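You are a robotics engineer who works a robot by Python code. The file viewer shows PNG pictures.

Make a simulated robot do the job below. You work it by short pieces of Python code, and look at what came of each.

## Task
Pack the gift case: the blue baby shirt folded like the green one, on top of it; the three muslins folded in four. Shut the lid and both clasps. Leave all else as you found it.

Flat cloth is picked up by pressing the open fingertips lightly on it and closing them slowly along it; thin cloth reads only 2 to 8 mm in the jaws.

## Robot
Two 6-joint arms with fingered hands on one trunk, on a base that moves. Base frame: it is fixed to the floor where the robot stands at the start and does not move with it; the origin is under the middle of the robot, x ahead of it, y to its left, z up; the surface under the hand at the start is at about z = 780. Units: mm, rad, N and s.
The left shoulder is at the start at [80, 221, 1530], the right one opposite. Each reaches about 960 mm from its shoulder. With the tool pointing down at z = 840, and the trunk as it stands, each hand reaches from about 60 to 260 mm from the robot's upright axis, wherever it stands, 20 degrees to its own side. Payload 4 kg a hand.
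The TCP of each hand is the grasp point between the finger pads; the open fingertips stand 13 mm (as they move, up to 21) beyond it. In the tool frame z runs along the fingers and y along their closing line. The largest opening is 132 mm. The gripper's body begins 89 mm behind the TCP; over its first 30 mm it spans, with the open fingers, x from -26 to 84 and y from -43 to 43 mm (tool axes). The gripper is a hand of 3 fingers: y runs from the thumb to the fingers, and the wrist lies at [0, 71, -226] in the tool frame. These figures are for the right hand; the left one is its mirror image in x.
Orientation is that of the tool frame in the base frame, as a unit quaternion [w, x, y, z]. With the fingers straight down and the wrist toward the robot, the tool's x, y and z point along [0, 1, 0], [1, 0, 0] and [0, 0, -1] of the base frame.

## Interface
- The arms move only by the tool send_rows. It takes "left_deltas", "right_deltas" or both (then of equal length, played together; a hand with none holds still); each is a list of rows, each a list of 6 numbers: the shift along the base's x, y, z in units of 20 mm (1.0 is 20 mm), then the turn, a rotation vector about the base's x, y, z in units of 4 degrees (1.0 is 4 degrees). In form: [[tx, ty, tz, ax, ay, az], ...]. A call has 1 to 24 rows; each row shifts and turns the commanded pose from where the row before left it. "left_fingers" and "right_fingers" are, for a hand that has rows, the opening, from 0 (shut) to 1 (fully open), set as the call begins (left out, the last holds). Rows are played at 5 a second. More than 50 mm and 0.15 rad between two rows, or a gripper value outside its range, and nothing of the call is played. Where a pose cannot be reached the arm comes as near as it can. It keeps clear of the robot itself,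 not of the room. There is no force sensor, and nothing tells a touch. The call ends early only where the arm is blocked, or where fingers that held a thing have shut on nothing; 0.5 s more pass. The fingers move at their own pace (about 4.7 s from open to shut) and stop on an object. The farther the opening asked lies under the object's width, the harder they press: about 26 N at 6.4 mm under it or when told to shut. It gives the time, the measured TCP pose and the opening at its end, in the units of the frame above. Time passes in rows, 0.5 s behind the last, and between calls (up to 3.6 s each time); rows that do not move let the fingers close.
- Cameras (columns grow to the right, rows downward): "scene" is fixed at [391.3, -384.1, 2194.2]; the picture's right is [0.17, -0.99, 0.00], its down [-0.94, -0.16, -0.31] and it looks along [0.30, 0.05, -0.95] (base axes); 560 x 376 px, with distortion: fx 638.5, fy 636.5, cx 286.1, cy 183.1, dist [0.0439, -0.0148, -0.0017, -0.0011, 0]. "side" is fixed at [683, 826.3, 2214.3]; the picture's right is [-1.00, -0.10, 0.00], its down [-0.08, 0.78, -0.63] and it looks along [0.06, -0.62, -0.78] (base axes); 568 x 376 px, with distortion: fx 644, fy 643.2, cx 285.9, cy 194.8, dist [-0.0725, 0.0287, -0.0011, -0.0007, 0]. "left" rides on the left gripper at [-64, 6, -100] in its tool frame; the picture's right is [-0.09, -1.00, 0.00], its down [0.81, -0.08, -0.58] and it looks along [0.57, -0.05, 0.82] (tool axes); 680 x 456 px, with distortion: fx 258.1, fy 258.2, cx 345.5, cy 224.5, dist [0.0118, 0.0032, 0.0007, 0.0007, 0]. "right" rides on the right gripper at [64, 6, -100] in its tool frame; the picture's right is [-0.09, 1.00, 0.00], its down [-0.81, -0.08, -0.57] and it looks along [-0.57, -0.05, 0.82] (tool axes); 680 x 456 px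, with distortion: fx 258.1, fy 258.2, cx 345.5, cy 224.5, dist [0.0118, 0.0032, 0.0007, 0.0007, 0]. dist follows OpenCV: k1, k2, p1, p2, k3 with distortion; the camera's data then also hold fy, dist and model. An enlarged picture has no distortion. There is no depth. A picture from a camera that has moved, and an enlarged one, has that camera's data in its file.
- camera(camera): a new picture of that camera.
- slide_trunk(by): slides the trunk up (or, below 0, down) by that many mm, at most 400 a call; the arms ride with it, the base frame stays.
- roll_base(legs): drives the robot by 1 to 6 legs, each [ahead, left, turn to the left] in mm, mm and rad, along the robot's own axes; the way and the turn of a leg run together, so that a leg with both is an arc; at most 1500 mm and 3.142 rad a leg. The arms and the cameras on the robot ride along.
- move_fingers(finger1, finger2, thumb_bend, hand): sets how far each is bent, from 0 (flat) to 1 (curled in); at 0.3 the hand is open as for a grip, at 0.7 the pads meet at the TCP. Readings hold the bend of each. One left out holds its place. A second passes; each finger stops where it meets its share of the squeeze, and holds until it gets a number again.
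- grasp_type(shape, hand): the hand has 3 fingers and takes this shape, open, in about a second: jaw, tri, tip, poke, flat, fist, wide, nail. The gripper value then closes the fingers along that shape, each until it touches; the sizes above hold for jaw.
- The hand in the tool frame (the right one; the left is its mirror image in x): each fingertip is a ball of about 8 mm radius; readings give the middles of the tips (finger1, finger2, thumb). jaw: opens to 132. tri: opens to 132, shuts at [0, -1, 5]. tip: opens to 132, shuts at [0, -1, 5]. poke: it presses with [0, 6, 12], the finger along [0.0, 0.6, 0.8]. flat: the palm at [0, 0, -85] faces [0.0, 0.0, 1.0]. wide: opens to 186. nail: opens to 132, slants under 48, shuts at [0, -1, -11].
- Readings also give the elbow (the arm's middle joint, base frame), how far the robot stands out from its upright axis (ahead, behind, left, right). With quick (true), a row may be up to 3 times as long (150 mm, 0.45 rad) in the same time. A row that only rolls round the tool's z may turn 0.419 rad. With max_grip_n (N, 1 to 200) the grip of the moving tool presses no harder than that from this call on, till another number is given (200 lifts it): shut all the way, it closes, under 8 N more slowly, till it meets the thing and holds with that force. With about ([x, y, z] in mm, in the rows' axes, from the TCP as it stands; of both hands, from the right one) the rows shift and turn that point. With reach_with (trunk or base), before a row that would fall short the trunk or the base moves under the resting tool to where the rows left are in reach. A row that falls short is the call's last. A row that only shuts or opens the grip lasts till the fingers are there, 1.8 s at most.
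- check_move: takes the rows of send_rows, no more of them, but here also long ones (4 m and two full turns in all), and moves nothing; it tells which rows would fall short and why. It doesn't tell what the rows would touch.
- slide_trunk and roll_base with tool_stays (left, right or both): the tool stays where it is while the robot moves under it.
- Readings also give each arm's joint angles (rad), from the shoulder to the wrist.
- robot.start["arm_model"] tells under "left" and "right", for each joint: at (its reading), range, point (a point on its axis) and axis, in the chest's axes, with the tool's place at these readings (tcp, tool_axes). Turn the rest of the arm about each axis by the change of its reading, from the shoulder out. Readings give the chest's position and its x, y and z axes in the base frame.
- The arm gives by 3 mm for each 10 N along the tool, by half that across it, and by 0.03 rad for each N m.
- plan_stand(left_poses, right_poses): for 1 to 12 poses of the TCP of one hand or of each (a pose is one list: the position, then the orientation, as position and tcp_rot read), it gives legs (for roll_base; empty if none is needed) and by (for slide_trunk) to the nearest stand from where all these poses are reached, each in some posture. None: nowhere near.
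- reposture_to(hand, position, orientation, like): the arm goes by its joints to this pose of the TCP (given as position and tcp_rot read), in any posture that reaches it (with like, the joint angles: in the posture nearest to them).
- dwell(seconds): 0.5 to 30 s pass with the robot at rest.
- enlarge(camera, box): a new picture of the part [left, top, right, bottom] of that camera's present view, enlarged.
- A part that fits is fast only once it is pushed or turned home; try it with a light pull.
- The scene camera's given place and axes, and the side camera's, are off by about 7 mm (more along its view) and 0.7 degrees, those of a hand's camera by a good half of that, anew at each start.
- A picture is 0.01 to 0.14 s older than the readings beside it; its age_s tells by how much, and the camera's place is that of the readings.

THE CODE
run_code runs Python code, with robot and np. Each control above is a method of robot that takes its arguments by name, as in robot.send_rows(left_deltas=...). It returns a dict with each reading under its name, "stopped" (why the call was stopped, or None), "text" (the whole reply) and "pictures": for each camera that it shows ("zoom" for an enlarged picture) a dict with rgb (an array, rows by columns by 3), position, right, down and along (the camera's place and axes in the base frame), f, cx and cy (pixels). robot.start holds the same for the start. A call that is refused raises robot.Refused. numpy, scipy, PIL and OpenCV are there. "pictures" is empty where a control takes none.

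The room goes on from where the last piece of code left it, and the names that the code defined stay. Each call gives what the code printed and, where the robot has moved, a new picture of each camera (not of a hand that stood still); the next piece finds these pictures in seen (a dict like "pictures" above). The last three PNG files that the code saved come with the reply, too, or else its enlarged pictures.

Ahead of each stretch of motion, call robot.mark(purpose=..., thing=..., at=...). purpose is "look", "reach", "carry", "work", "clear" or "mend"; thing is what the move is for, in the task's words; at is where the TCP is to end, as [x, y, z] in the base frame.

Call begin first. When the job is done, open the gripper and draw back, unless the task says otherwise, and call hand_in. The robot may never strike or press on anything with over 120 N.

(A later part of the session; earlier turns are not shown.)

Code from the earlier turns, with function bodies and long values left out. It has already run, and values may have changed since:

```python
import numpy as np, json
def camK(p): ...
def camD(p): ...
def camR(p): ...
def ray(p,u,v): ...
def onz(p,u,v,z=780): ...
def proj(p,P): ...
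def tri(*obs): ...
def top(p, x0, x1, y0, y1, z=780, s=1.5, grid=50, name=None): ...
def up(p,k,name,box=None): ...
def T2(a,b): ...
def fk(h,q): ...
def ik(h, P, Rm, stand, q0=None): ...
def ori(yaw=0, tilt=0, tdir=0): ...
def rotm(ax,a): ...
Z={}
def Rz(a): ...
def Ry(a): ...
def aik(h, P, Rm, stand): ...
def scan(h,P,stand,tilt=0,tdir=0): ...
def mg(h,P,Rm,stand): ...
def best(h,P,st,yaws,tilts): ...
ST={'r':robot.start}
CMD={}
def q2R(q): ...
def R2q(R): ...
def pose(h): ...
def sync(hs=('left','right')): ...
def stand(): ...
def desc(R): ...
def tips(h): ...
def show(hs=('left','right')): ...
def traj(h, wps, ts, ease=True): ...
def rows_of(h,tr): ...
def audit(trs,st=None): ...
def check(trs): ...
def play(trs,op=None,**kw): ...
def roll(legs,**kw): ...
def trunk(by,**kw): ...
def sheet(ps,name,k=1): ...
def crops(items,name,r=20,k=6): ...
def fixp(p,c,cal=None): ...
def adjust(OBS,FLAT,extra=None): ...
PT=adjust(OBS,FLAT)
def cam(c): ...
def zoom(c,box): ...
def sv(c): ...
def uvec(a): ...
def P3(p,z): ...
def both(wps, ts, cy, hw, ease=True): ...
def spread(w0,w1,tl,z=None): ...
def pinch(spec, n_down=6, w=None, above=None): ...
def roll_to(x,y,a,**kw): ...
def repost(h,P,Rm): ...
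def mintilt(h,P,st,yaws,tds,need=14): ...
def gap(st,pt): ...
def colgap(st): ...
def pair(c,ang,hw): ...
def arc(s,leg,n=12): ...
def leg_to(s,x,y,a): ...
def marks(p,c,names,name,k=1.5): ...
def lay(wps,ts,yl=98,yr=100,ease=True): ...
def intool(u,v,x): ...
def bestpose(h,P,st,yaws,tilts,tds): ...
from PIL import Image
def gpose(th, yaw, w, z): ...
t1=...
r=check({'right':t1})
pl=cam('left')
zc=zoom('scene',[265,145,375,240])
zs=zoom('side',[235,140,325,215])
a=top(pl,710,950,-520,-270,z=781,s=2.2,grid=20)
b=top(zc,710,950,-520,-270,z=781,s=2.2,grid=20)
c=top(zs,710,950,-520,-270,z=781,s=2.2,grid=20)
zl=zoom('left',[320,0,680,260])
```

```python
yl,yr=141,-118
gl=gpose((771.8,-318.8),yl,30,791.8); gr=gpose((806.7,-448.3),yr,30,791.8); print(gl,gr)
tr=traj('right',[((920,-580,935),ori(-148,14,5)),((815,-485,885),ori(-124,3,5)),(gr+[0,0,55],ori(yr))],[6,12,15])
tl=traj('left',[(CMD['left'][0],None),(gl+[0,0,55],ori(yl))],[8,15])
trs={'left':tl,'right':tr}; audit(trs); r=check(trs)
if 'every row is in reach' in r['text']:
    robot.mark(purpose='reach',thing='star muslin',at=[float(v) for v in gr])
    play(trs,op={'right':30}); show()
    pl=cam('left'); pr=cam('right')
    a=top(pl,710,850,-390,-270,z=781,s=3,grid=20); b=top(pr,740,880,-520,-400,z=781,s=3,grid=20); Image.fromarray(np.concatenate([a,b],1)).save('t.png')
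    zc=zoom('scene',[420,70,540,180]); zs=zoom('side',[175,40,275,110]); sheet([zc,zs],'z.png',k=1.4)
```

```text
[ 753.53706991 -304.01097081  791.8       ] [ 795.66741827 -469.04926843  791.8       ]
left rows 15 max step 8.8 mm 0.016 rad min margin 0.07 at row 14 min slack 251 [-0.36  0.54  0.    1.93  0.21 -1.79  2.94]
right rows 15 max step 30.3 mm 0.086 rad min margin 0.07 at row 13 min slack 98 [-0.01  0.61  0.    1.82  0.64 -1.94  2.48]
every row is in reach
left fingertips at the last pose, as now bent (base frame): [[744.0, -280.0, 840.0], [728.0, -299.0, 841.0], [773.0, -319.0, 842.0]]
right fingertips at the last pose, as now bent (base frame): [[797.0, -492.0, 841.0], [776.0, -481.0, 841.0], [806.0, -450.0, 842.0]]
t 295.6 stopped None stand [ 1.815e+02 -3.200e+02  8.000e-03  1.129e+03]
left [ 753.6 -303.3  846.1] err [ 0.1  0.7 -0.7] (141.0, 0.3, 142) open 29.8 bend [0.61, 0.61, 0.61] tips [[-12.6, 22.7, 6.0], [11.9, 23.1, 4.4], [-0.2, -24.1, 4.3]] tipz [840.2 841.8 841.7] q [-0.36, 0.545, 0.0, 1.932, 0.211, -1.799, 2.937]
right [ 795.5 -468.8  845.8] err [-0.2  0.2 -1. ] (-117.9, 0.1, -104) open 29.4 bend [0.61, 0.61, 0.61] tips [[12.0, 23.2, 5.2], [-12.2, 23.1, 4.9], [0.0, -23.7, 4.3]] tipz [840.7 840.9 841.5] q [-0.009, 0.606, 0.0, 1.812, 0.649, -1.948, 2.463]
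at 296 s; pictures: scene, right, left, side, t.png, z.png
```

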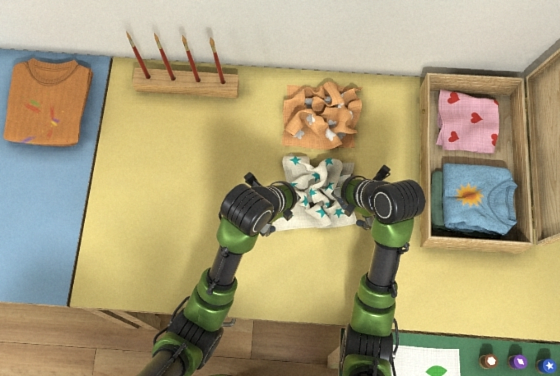

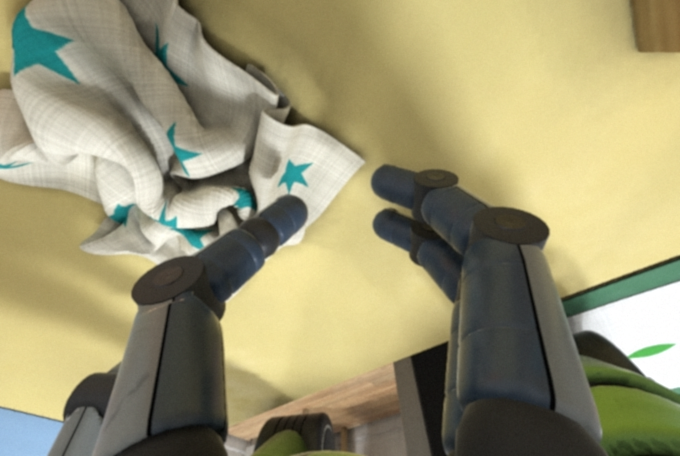

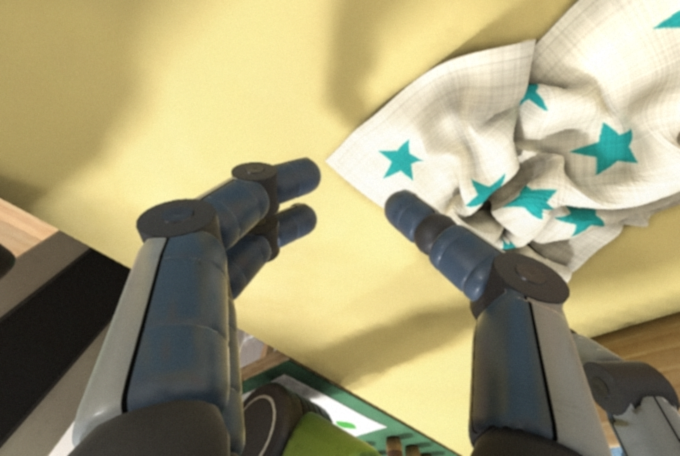

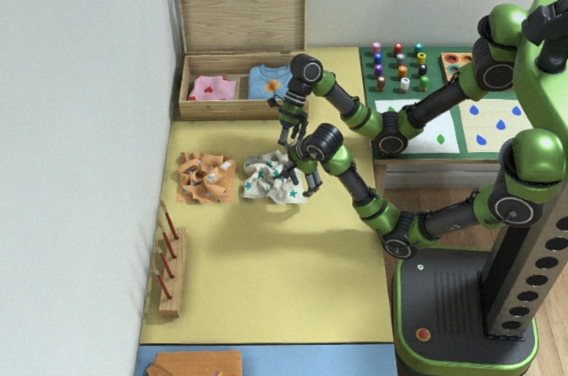

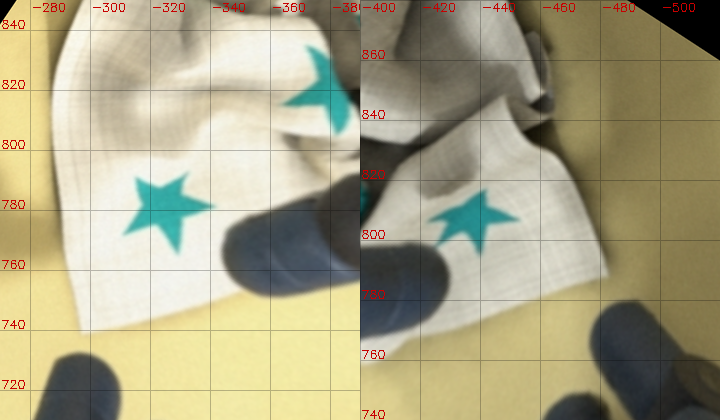

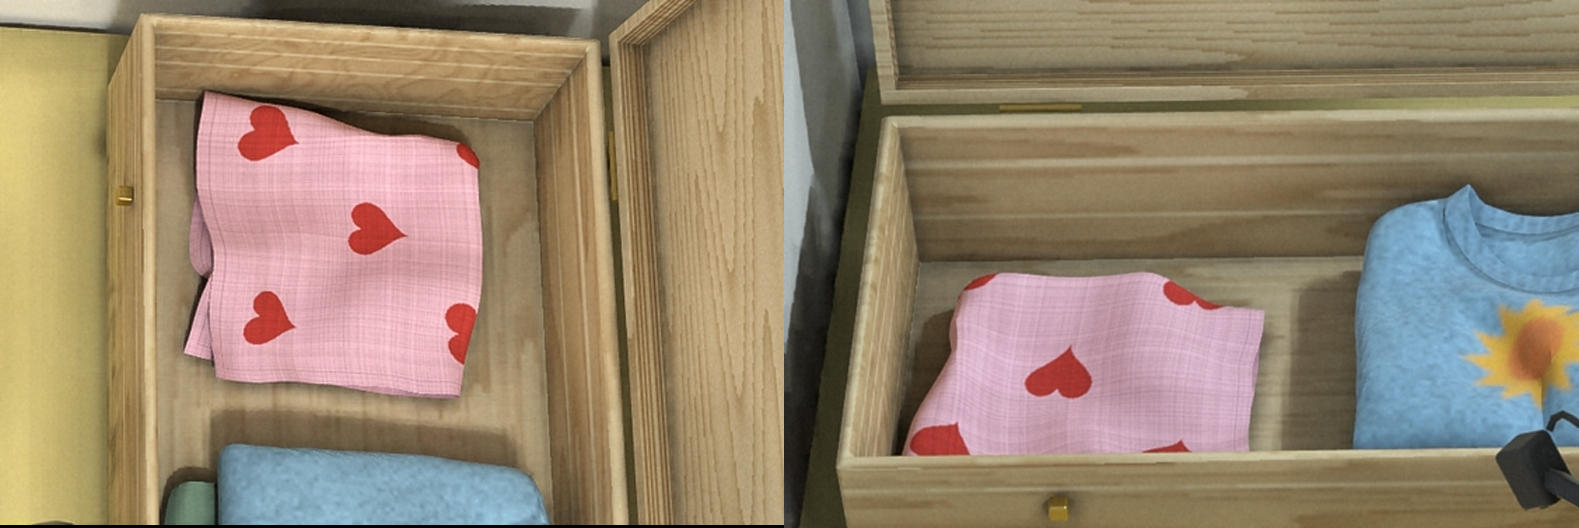

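```python
pinch({'left':(gl,ori(yl),-uvec(yl)*11),'right':(gr,ori(yr),-uvec(yr)*11)},n_down=5,w={'left':30,'right':30})
robot.mark(purpose='carry',thing='star muslin',at=[float(CMD['left'][0][0]),float(CMD['left'][0][1]),835.])
trs={h:traj(h,[(CMD[h][0]+[3,0,42],None)],[4]) for h in ('left','right')}
play(trs); show()
zl=zoom('left',[230,100,470,260]); zr=zoom('right',[230,100,470,260]); sheet([zl,zr],'z.png')
```

```text
left rows 5 max step 23.5 mm 0.000 rad min margin 0.07 at row 0 min slack 241 [-0.36  0.51  0.    1.93  0.21 -1.75  2.93]
right rows 5 max step 23.5 mm 0.000 rad min margin 0.09 at row 0 min slack 210 [-0.01  0.57  0.    1.81  0.64 -1.91  2.44]
STOPPED stopped in row 5 (right hand): the arm was blocked; the commanded pose is now the measured one
t 297.8 stopped stopped in row 5 (right hand): the arm was blocked; the commanded pose is now the measured one stand [ 1.7770e+02 -3.1760e+02  6.0000e-03  1.1299e+03]
left [ 756.2 -304.   796.4] err [0. 0. 0.] (141.1, 0.3, 179) open 29.8 bend [0.61, 0.61, 0.61] tips [[-12.6, 22.7, 6.0], [11.9, 23.1, 4.4], [-0.2, -24.1, 4.3]] tipz [790.4 792.1 792. ] q [-0.36, 0.456, 0.0, 1.899, 0.208, -1.679, 2.911]
right [ 807.1 -470.1  819.7] err [0. 0. 0.] (-117.9, 1.8, -3) open 29.4 bend [0.61, 0.61, 0.61] tips [[12.0, 23.2, 5.2], [-12.2, 23.1, 4.9], [0.0, -23.7, 4.3]] tipz [814.5 814.2 815.7] q [-0.009, 0.564, 0.0, 1.789, 0.628, -1.869, 2.402]
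STOPPED stopped in row 8 (right hand): the arm was blocked; the commanded pose is now the measured one
t 300.1 stopped stopped in row 8 (right hand): the arm was blocked; the commanded pose is now the measured one stand [ 178.6 -315.2   -0.  1130. ]
left [ 756.9 -308.5  793.9] err [0. 0. 0.] (141.1, 0.4, -31) open 0.0 bend [0.74, 0.74, 0.75] tips [[-12.5, -2.4, 4.4], [12.5, 0.0, 3.1], [0.0, -3.3, 0.6]] tipz [789.5 790.8 793.3] q [-0.368, 0.463, 0.0, 1.861, 0.202, -1.646, 2.911]
right [ 805.  -459.4  807.6] err [0. 0. 0.] (-118.2, 2.1, -8) open 0.0 bend [0.71, 0.71, 0.7] tips [[11.8, 3.5, 4.7], [-12.2, 4.5, 4.8], [-0.4, -5.1, 4.0]] tipz [803.3 802.3 803.7] q [-0.024, 0.546, 0.0, 1.758, 0.609, -1.824, 2.386]
t 302.6 stopped None stand [ 1.7770e+02 -3.2160e+02  1.0000e-03  1.1313e+03]
left [ 765.2 -311.1  833.7] err [ 5.3 -2.6 -2.2] (141.1, 0.3, -38) open 0.0 bend [0.72, 0.72, 0.73] tips [[-12.3, 3.2, 4.7], [11.5, 2.7, 5.2], [-0.2, -7.1, 3.3]] tipz [829.  828.5 830.4] q [-0.368, 0.538, 0.0, 1.883, 0.204, -1.738, 2.93]
right [ 809.7 -460.   843.1] err [ 1.7 -0.6 -6.5] (-118.1, 1.5, -5) open 0.0 bend [0.71, 0.72, 0.7] tips [[11.8, 3.5, 4.7], [-12.2, 4.5, 4.8], [-0.3, -4.6, 4.1]] tipz [838.7 838.  839. ] q [-0.026, 0.609, 0.0, 1.782, 0.625, -1.899, 2.442]
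at 303 s; pictures: scene, right, left, side, z.png
```

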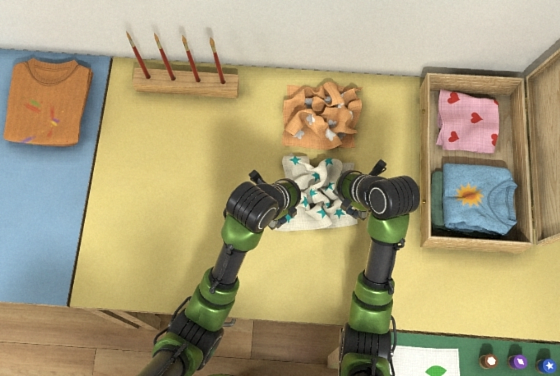

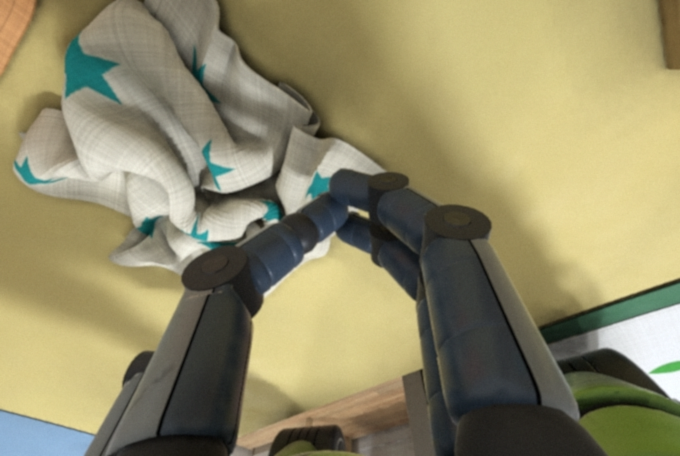

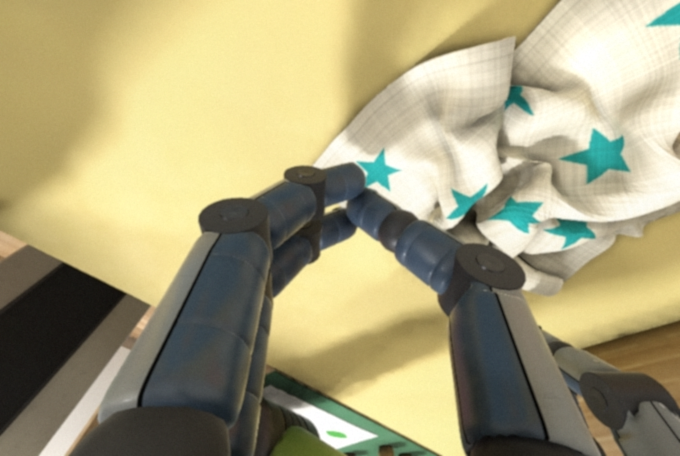

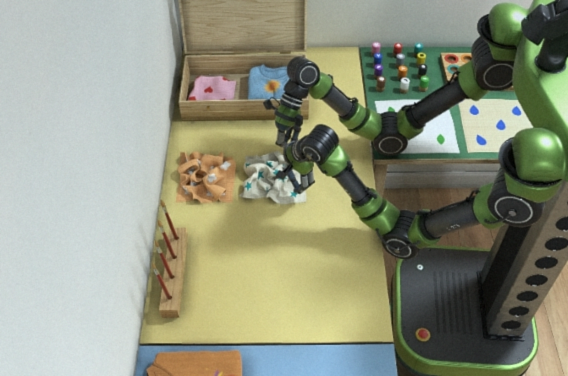

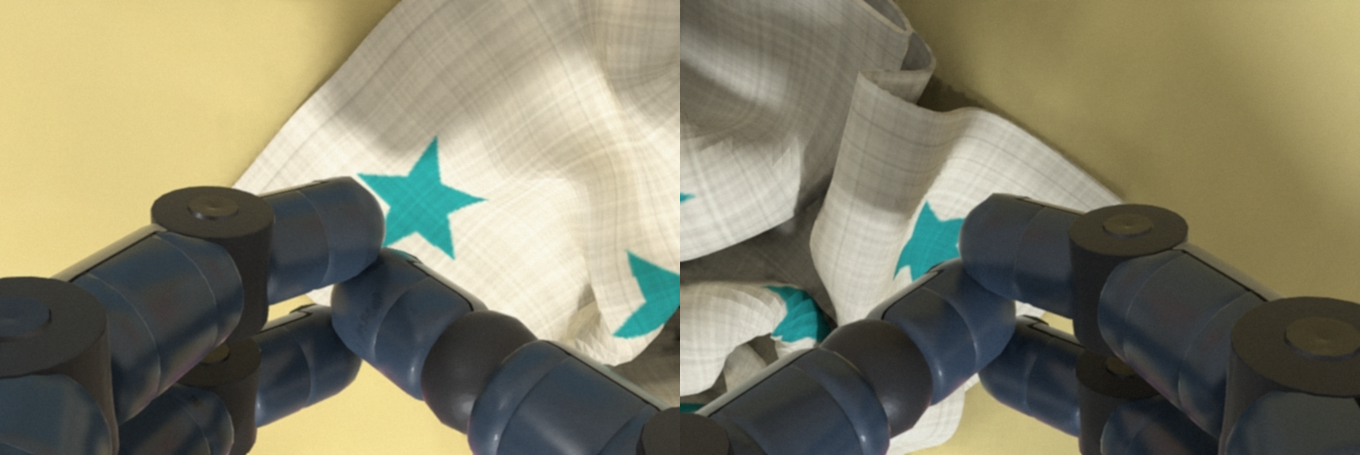

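```python
r=ST['r']; print(r['right_elbow'],r['left_elbow'],r['chest position'],r['chest axes'])
zs=zoom('side',[350,80,510,190]); zc=zoom('scene',[300,270,480,376]); sheet([zs,zc],'z.png',k=1.5)
print({k:v for k,v in PT.items()})
```

```text
[506.0, -530.0, 846.0] [469.0, -176.0, 829.0] [183.3, -317.8, 1131.3] [[1.0, 0.0056, -0.0032], [-0.0056, 1.0, 0.0004], [0.0032, -0.0004, 1.0]]
{'HL': array([605.9,  39.1, 781.5]), 'HR': array([ 604.9, -229. ,  782. ]), 'TC': array([497.6, 111.3, 778.7]), 'PC': array([ 551.5, -332.8,  783.1]), 'c1': array([1154.9, -588.1,  857.4]), 'c2': array([ 759. , -625. ,  858.6]), 'c3': array([ 780.9, -844.4,  859.9]), 'c4': array([1175.7, -810. ,  856.3]), 'c5': array([ 758.5, -625. ,  778.4]), 'k1': array([1067.3, -590.9,  836. ]), 'k2': array([ 847.6, -612.2,  835.7]), 'sun': array([ 874.5, -697.3,  799. ]), 'cl': array([958.9, -48.3, 781.5]), 'cr': array([ 958.9, -141.4,  781.5]), 'sl': array([868. , 120.9, 781.8]), 'sl2': array([795.1,  74.3, 781.5]), 'sr2': array([ 793.3, -269.6,  782.1]), 'bsun': array([844.1, -94.5, 781.8])}
at 305 s; pictures: z.png
```

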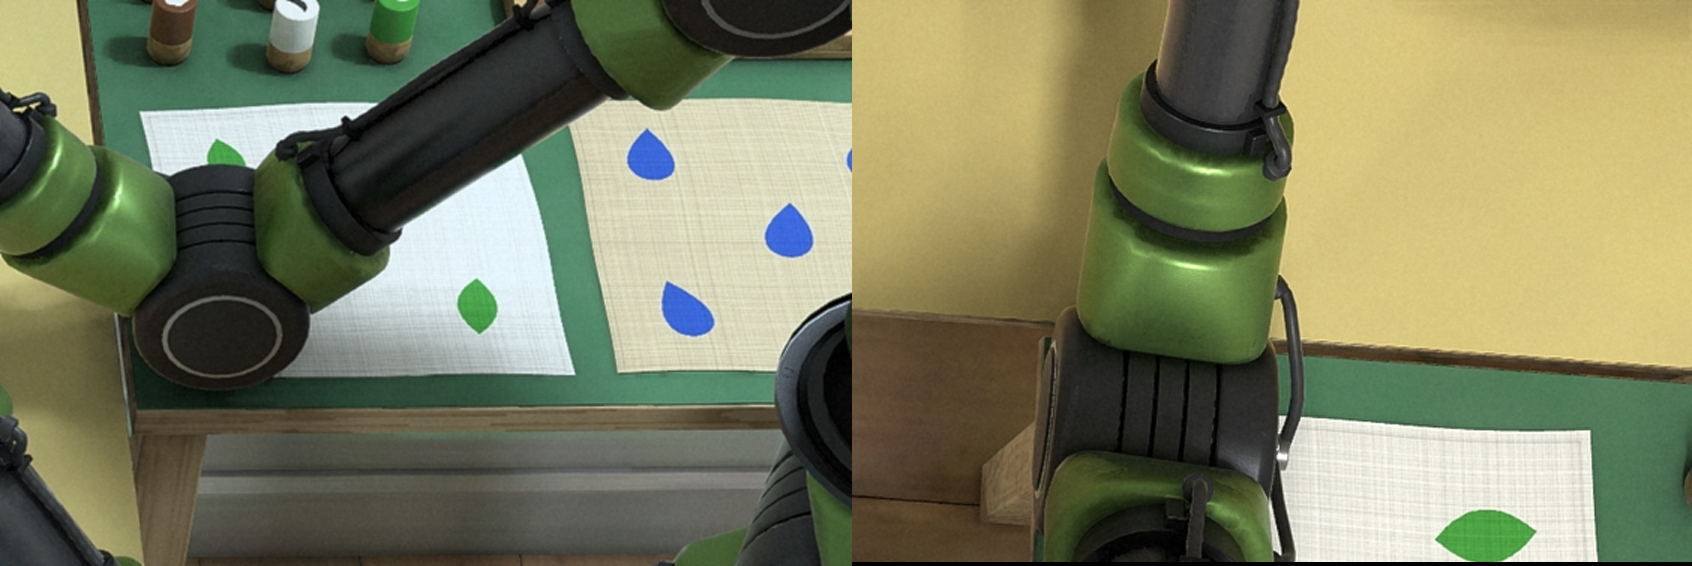

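```python
robot.mark(purpose='mend',thing='star muslin',at=[810,-460,993])
trunk(150); show()
def elbow(h,P,Rm,st):
    z=Z[h]; s=1 if h=='left' else -1
    q=aik(h,P,Rm,st)[0][0]
    if q is None: return np.array([np.nan]*3)
    Rb=Rz(st[2]); c=np.array([st[0],st[1],st[3]])+Rb@np.array([6,0,0])
    u=z['pt'][3]-z['pt'][1]
    return c+Rb@(z['pt'][1]+Rz(s*q[0])@Ry(-q[1])@u)
for h in ('left','right'): print(elbow(h,*CMD[h],stand()).round(0),ST['r'][h+'_elbow'])
_audit=audit
def audit(trs,st=None):
    _audit(trs,st); st=st or stand()
    for h,tr in trs.items():
        E=np.array([elbow(h,p,R,st) for p,R in tr]); i=int(np.nanargmin(E[:,2])); print('   ',h,'lowest elbow',E[i].round(0),'row',i,'!!! LOW' if E[i,2]<880 else '')
print(ST['r']['chest axes'])
zs=zoom('side',[350,80,510,190]); zc=zoom('scene',[300,270,480,376]); sheet([zs,zc],'z.png',k=1.5)
```

```text
t 307.1 stopped None stand [ 1.7770e+02 -3.2160e+02  1.0000e-03  1.2821e+03]
left [ 764.1 -311.6  981.6] err [0. 0. 0.] (141.1, 0.1, -64) open 0.0 bend [0.72, 0.72, 0.72] tips [[-12.3, 3.2, 4.7], [11.5, 2.7, 5.2], [-0.3, -6.3, 2.9]] tipz [976.9 976.4 978.7] q [-0.37, 0.531, 0.0, 1.883, 0.202, -1.733, 2.93]
right [ 809.9 -460.3  991.5] err [0. 0. 0.] (-118.1, 1.5, -5) open 0.0 bend [0.71, 0.72, 0.7] tips [[11.8, 3.5, 4.7], [-12.2, 4.5, 4.8], [-0.3, -4.6, 4.1]] tipz [987.1 986.4 987.4] q [-0.026, 0.606, 0.0, 1.78, 0.623, -1.894, 2.438]
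[ 468. -178.  979.] [466.0, -175.0, 978.0]
[ 505. -532.  998.] [505.0, -530.0, 995.0]
[[1.0, 0.0056, -0.0027], [-0.0056, 1.0, 0.0004], [0.0027, -0.0004, 1.0]]
at 307 s; pictures: scene, right, left, side, z.png
```

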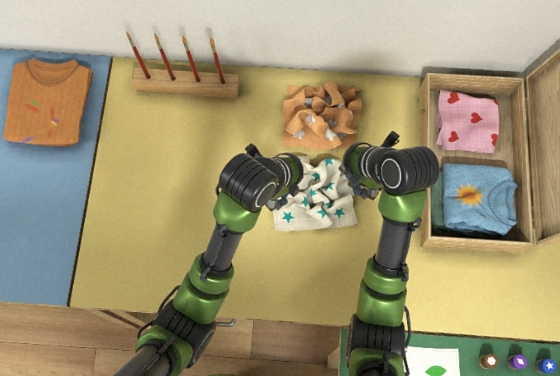

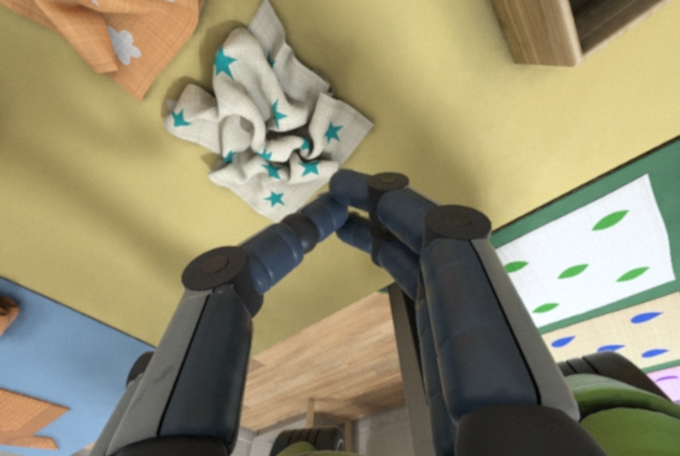

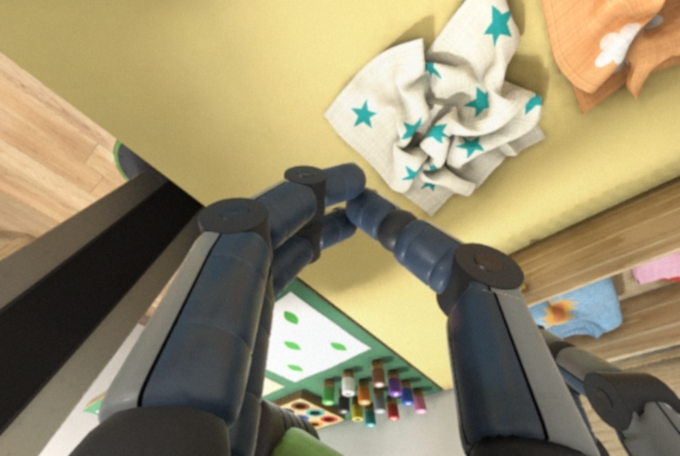

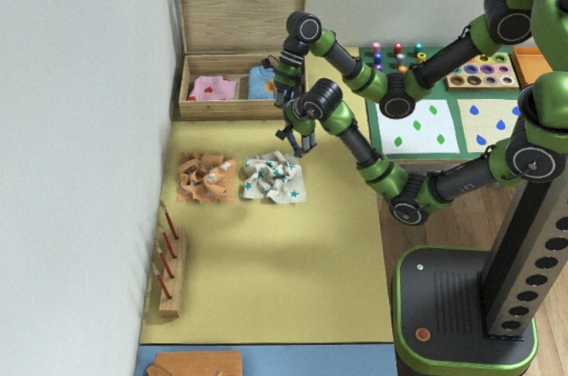

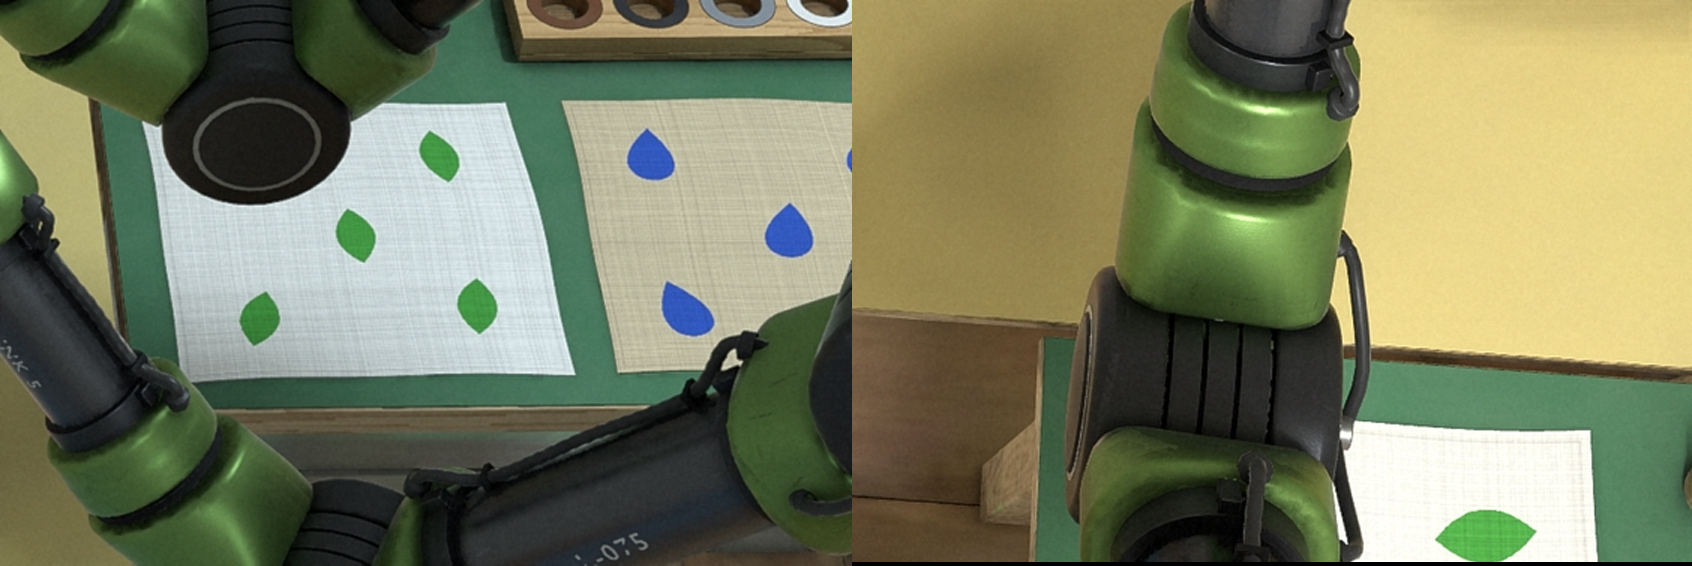

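```python
def pinch(spec,n_down=6,w=None):
    trs={h:traj(h,[(g+[0,0,14],R),(g,R)],[n_down-3,n_down]) for h,(g,R,s) in spec.items()}
    audit(trs); r=play(trs,op=w); show(spec.keys())
    if r['stopped']: raise RuntimeError('stopped')
    wmax=max(ST['r'][h+'_opening'] for h in spec); n=int(np.ceil(wmax/5.6))
    trs={}
    for h,(g,R,s) in spec.items():
        m=max(2,int(ST['r'][h+'_opening']/5.6)-1); trs[h]=traj(h,[(g+s,R),(g+s,R)],[m,n+2],ease=False)
    r=play(trs,op={h:0 for h in spec}); show(spec.keys())
    if r['stopped']: raise RuntimeError('stopped')
trs={'left':traj('left',[(gl+[0,0,50],ori(yl))],[8]),'right':traj('right',[(gr+[0,0,50],ori(yr))],[8])}; audit(trs)
print(elbow('right',gr,ori(yr),stand()),elbow('left',gl,ori(yl),stand()))
robot.mark(purpose='reach',thing='star muslin',at=[float(v) for v in gr])
play(trs,op={'left':30,'right':30}); show()
pl=cam('left'); pr=cam('right'); zc=zoom('scene',[265,145,375,240])
a=top(pl,710,850,-390,-270,z=781,s=3,grid=20); b=top(pr,740,880,-520,-400,z=781,s=3,grid=20); c=top(zc,740,880,-520,-270,z=781,s=3,grid=20); Image.fromarray(np.concatenate([a,b,c],1)).save('t.png')
```

```text
left rows 8 max step 20.1 mm 0.000 rad min margin 0.08 at row 0 min slack 206 [-0.36  0.51  0.    1.87  0.21 -1.7   2.92]
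right rows 8 max step 21.5 mm 0.004 rad min margin 0.15 at row 0 min slack 173 [-0.04  0.59  0.    1.75  0.62 -1.86  2.42]
    left lowest elbow [ 399. -151.  937.] row 7 
    right lowest elbow [ 439. -538.  951.] row 7 
[ 426.31847369 -538.41199947  944.84201007] [ 385.5075231  -146.21562675  930.54160376]
t 310.2 stopped None stand [ 1.7770e+02 -3.2160e+02  1.0000e-03  1.2818e+03]
left [ 753.6 -303.6  844.6] err [0.1 0.4 2.8] (141.1, 0.3, -38) open 28.2 bend [0.61, 0.61, 0.61] tips [[-12.0, 22.9, 6.4], [12.7, 23.3, 4.4], [-0.4, -24.1, 5.3]] tipz [838.1 840.1 839.4] q [-0.361, 0.307, 0.0, 1.778, 0.208, -1.412, 2.857]
right [ 795.8 -468.7  844.4] err [0.1 0.3 2.6] (-118.1, 0.3, 76) open 30.4 bend [0.61, 0.61, 0.61] tips [[12.2, 23.1, 5.0], [-11.8, 23.4, 5.1], [-1.4, -24.6, 4.0]] tipz [839.2 839.2 840.5] q [-0.007, 0.387, 0.0, 1.658, 0.604, -1.641, 2.243]
at 310 s; pictures: scene, right, left, side, t.png
```

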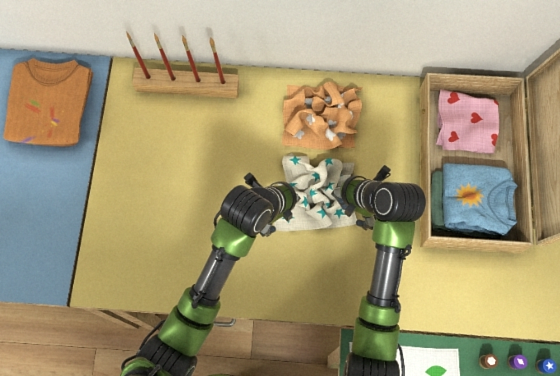

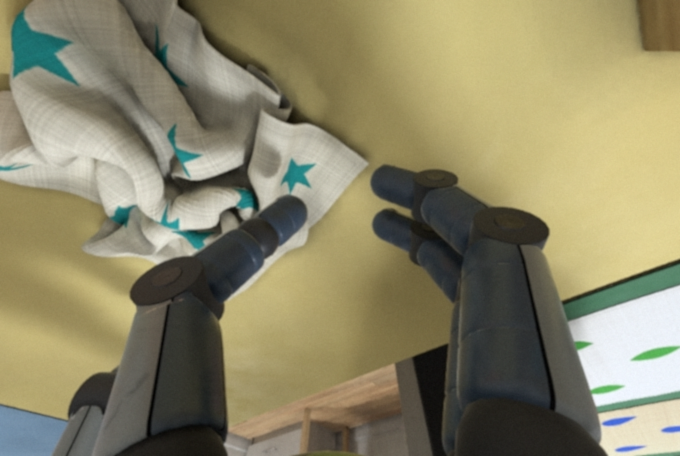

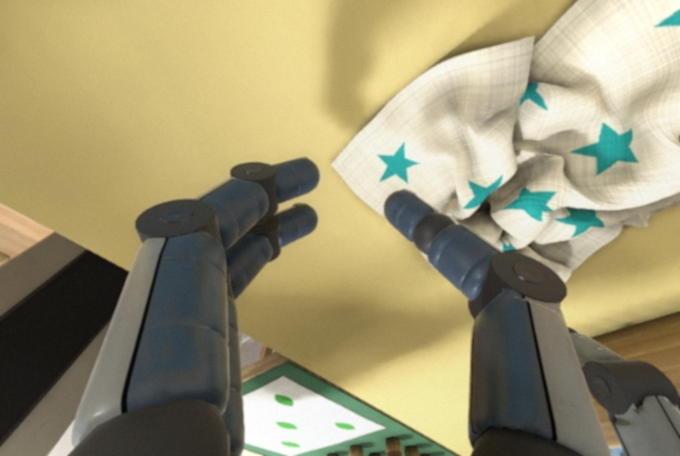

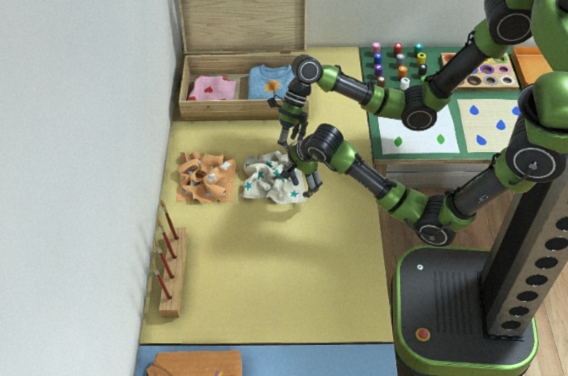

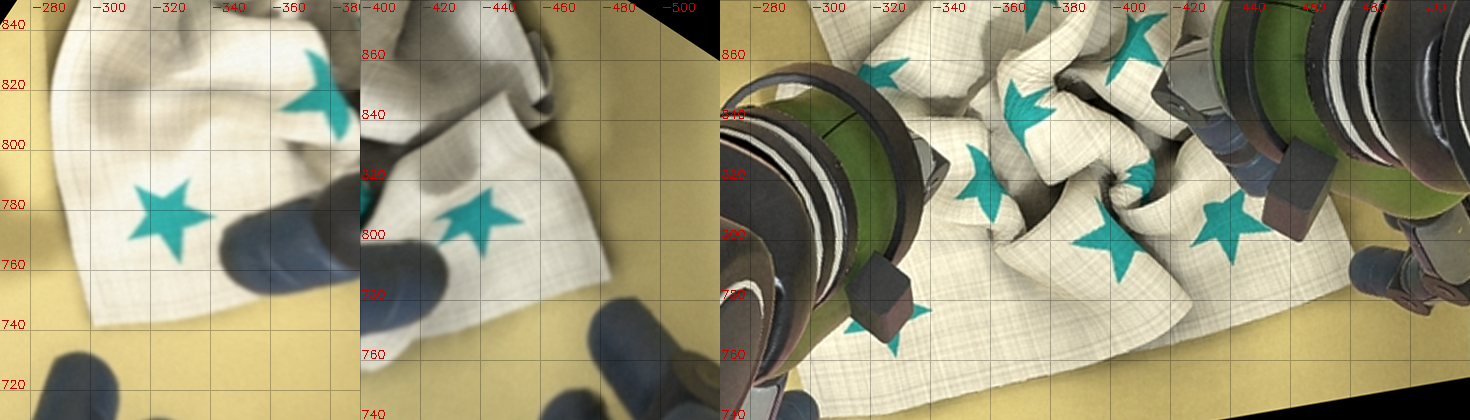

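```python
sync()
CMD['left']=(CMD['left'][0]+[0,0,0.4],CMD['left'][1]); CMD['right']=(CMD['right'][0]+[0,0,0.8],CMD['right'][1])
gl=gpose((741.5+40*np.cos(np.radians(-37)),-300.5+40*np.sin(np.radians(-37))),yl,29,791.8); gr=gpose((805.5,-448.5),yr,30,791.8); print(gl,gr)
pinch({'left':(gl,ori(yl),-uvec(yl)*10),'right':(gr,ori(yr),-uvec(yr)*10)},n_down=5,w=None)
robot.mark(purpose='carry',thing='star muslin',at=[float(CMD['left'][0][0]),float(CMD['left'][0][1]),835.])
trs={h:traj(h,[(CMD[h][0]+[3,0,42],None)],[4]) for h in ('left','right')}
play(trs); show()
zl=zoom('left',[230,100,470,260]); zr=zoom('right',[230,100,470,260]); sheet([zl,zr],'z.png')
```

```text
[ 755.57106329 -310.09823193  791.8       ] [ 794.46741827 -469.24926843  791.8       ]
left rows 5 max step 22.8 mm 0.003 rad min margin 0.16 at row 0 min slack 180 [-0.35  0.3   0.    1.74  0.22 -1.36  2.84]
right rows 5 max step 22.6 mm 0.004 rad min margin 0.41 at row 0 min slack 153 [-0.02  0.38  0.    1.61  0.6  -1.59  2.22]
    left lowest elbow [ 388. -149.  932.] row 4 
    right lowest elbow [ 425. -538.  944.] row 4 
t 311.5 stopped None stand [ 1.7770e+02 -3.2160e+02  1.0000e-03  1.2821e+03]
left [ 756.3 -310.3  795.1] err [ 0.7 -0.2  3.3] (141.1, 0.5, 40) open 28.8 bend [0.61, 0.61, 0.61] tips [[-12.0, 22.9, 6.4], [12.7, 23.3, 4.4], [0.0, -23.5, 3.6]] tipz [788.8 790.6 791.5] q [-0.375, 0.278, 0.0, 1.665, 0.201, -1.271, 2.838]
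right [ 794.7 -468.5  794.6] err [0.2 0.7 2.8] (-117.7, 0.1, -104) open 31.0 bend [0.61, 0.61, 0.6] tips [[12.2, 23.1, 5.0], [-11.8, 23.4, 5.1], [-1.4, -24.6, 4.0]] tipz [789.7 789.5 790.6] q [-0.009, 0.351, 0.0, 1.559, 0.6, -1.538, 2.161]
t 313.7 stopped None stand [ 1.7770e+02 -3.2160e+02  1.0000e-03  1.2818e+03]
left [ 763.6 -316.   794.8] err [0.3 0.4 3. ] (141.1, 0.4, 82) open 0.0 bend [0.72, 0.72, 0.72] tips [[-12.7, 2.8, 5.4], [12.4, 3.6, 5.9], [0.2, -4.5, 2.8]] tipz [789.5 788.8 792. ] q [-0.382, 0.305, 0.0, 1.63, 0.195, -1.265, 2.843]
right [ 799.4 -460.3  793.7] err [0.2 0.1 1.9] (-117.7, 0.3, -130) open 0.0 bend [0.73, 0.73, 0.72] tips [[11.7, 0.4, 5.3], [-11.8, 1.0, 4.8], [-0.3, -3.3, 2.3]] tipz [788.4 788.9 791.4] q [-0.026, 0.367, 0.0, 1.536, 0.592, -1.524, 2.173]
t 315.0 stopped None stand [ 1.7770e+02 -3.2160e+02  1.0000e-03  1.2818e+03]
left [ 767.2 -316.3  833.4] err [ 0.9  0.1 -0.4] (141.1, 0.5, 102) open 0.0 bend [0.72, 0.74, 0.72] tips [[-12.7, 2.8, 5.4], [11.5, -2.2, 3.6], [0.2, -3.8, 1.6]] tipz [828.1 829.7 831.8] q [-0.38, 0.342, 0.0, 1.695, 0.192, -1.367, 2.862]
right [ 802.3 -460.4  833.7] err [ 0.1  0.  -0.1] (-117.7, 0.4, -138) open 0.0 bend [0.73, 0.73, 0.72] tips [[11.7, 0.4, 5.3], [-12.3, 1.3, 3.4], [-0.3, -3.3, 2.3]] tipz [828.4 830.3 831.4] q [-0.026, 0.401, 0.0, 1.607, 0.59, -1.613, 2.232]
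at 315 s; pictures: scene, right, left, side, z.png
```

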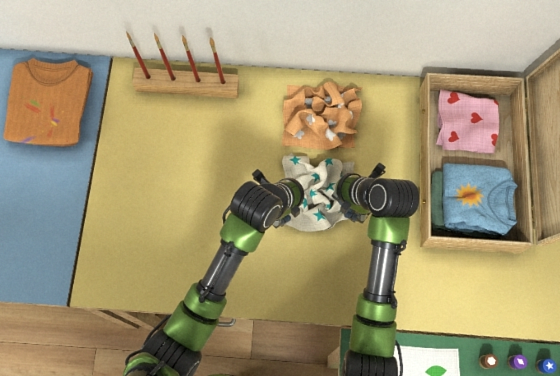

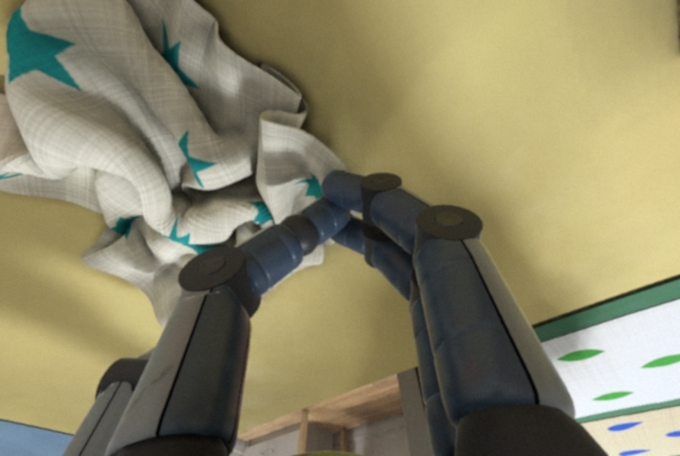

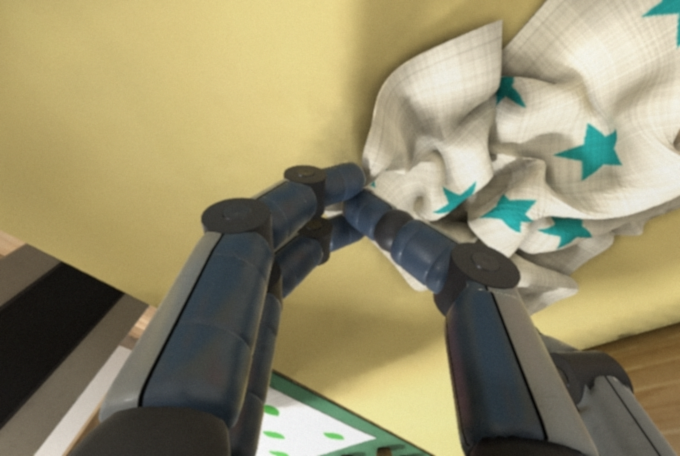

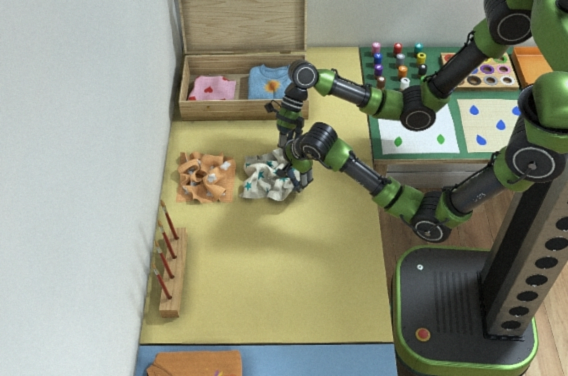

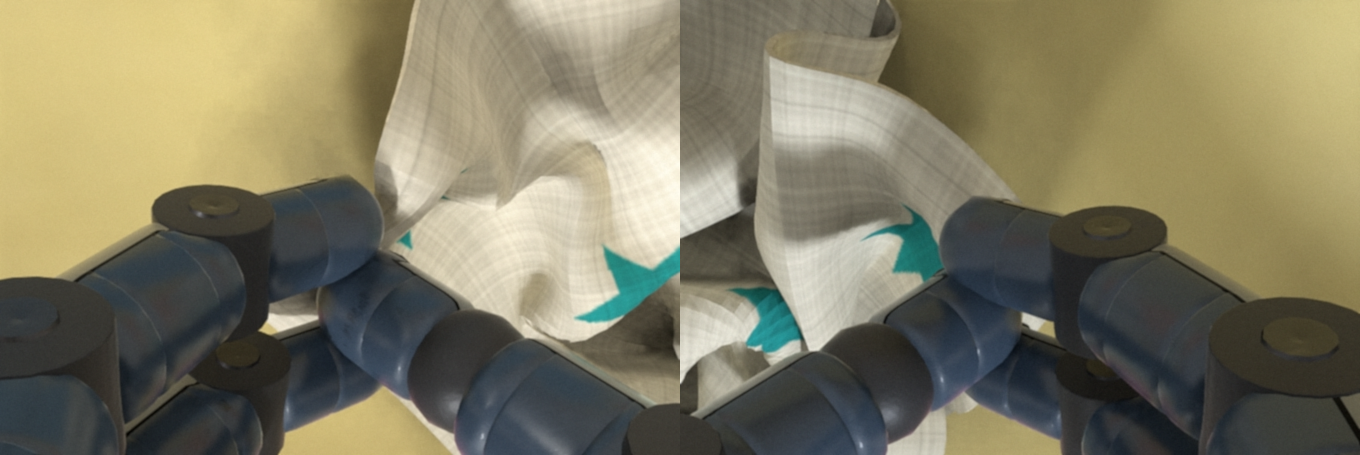

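```python
zs=zoom('side',[265,135,335,205]); zc=zoom('scene',[270,180,380,245]); sheet([zs,zc],'z.png',k=1.6)
pr=sv('right'); pl=sv('left')
a=top(pl,710,880,-400,-260,z=781,s=3,grid=20); b=top(pr,730,900,-520,-380,z=781,s=3,grid=20); Image.fromarray(np.concatenate([a,b],1)).save('t.png')
```

```text
at 315 s; pictures: z.png, t.png
```

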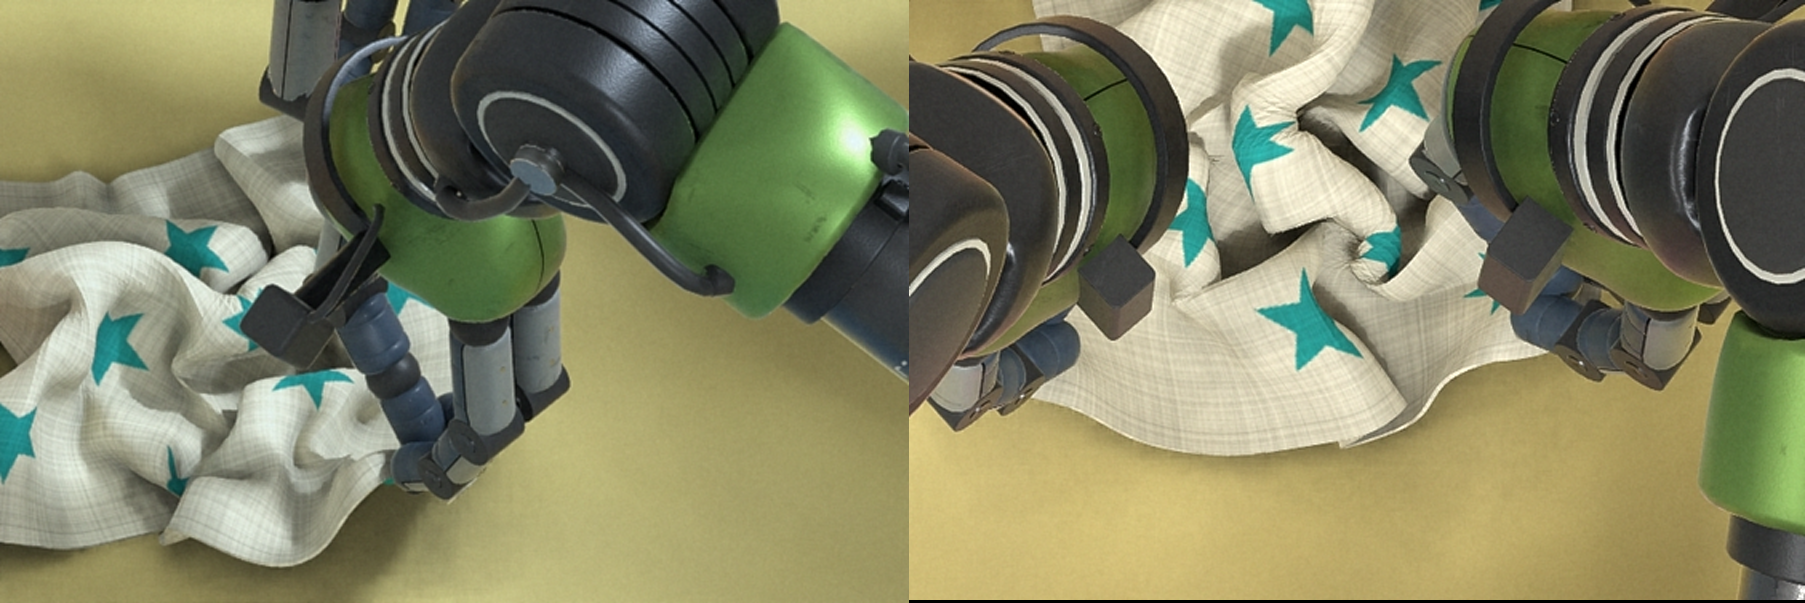

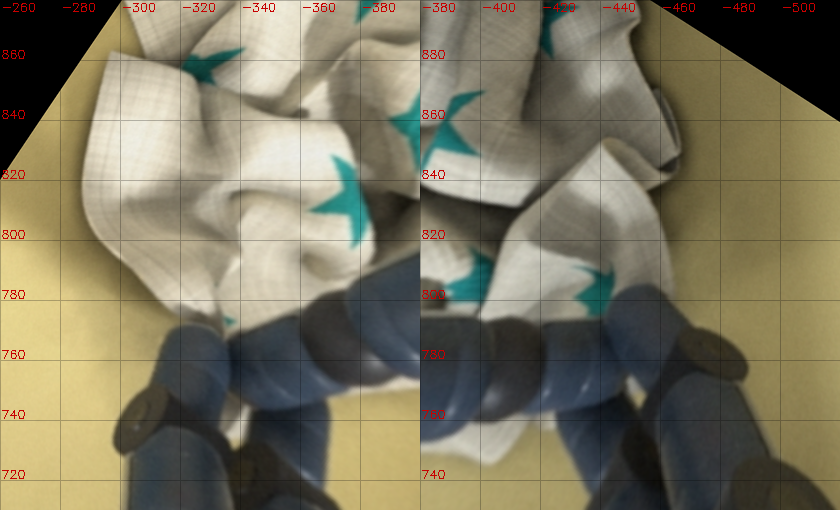

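```python
cy=-335; hw=110
trs={'left':traj('left',[((785,-290,935),ori(137,5)),((750,-248,1025),ori(133,13)),((700,cy+hw,1062),ori(131,18))],[5,10,15]),
     'right':traj('right',[((800,-460,935),ori(-124,5)),((757,-450,1025),ori(-131,13)),((700,cy-hw,1062),ori(-136,18))],[5,10,15])}
audit(trs); r=check(trs)
if 'every row is in reach' in r['text']:
    robot.mark(purpose='carry',thing='star muslin',at=[700,cy+hw,1062])
    play(trs); show()
    zl=zoom('left',[250,60,490,260]); zr=zoom('right',[200,60,440,260]); z1=zoom('side',[270,100,380,250]); z2=zoom('scene',[230,160,410,280])
    sheet([zl,zr],'z.png'); sheet([z1,z2],'z2.png',k=1.3)
```

```text
left rows 15 max step 24.9 mm 0.033 rad min margin 0.12 at row 14 min slack 191 [-0.22  0.41  0.    2.39  0.37 -1.89  2.69]
right rows 15 max step 23.8 mm 0.040 rad min margin 0.12 at row 14 min slack 171 [-0.15  0.39  0.    2.41  0.37 -1.88  2.73]
    left lowest elbow [ 414. -158.  944.] row 0 
    right lowest elbow [ 436. -516.  950.] row 14 
every row is in reach
left fingertips at the last pose, as now bent (base frame): [[709.0, -215.0, 1058.0], [695.0, -234.0, 1055.0], [704.0, -228.0, 1060.0]]
right fingertips at the last pose, as now bent (base frame): [[709.0, -454.0, 1059.0], [693.0, -437.0, 1055.0], [704.0, -442.0, 1060.0]]
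t 318.5 stopped None stand [ 1.7770e+02 -3.2160e+02  1.0000e-03  1.2818e+03]
left [ 701.5 -224.7 1061.8] err [ 1.5  0.3 -0.2] (130.9, 17.9, 1) open 0.0 bend [0.72, 0.74, 0.72] tips [[-12.7, 2.8, 5.4], [11.5, -2.2, 3.6], [0.2, -3.8, 1.6]] tipz [1059.1 1056.1 1061. ] q [-0.236, 0.414, 0.0, 2.388, 0.349, -1.901, 2.695]
right [ 700.1 -444.8 1061. ] err [ 0.1  0.2 -1. ] (-135.7, 17.7, -1) open 0.0 bend [0.73, 0.73, 0.72] tips [[12.0, -0.1, 3.6], [-11.9, 0.8, 3.2], [-0.3, -3.3, 2.3]] tipz [1060.2 1055.2 1059.4] q [-0.134, 0.391, 0.0, 2.428, 0.377, -1.908, 2.723]
at 319 s; pictures: scene, right, left, side, z.png, z2.png
```

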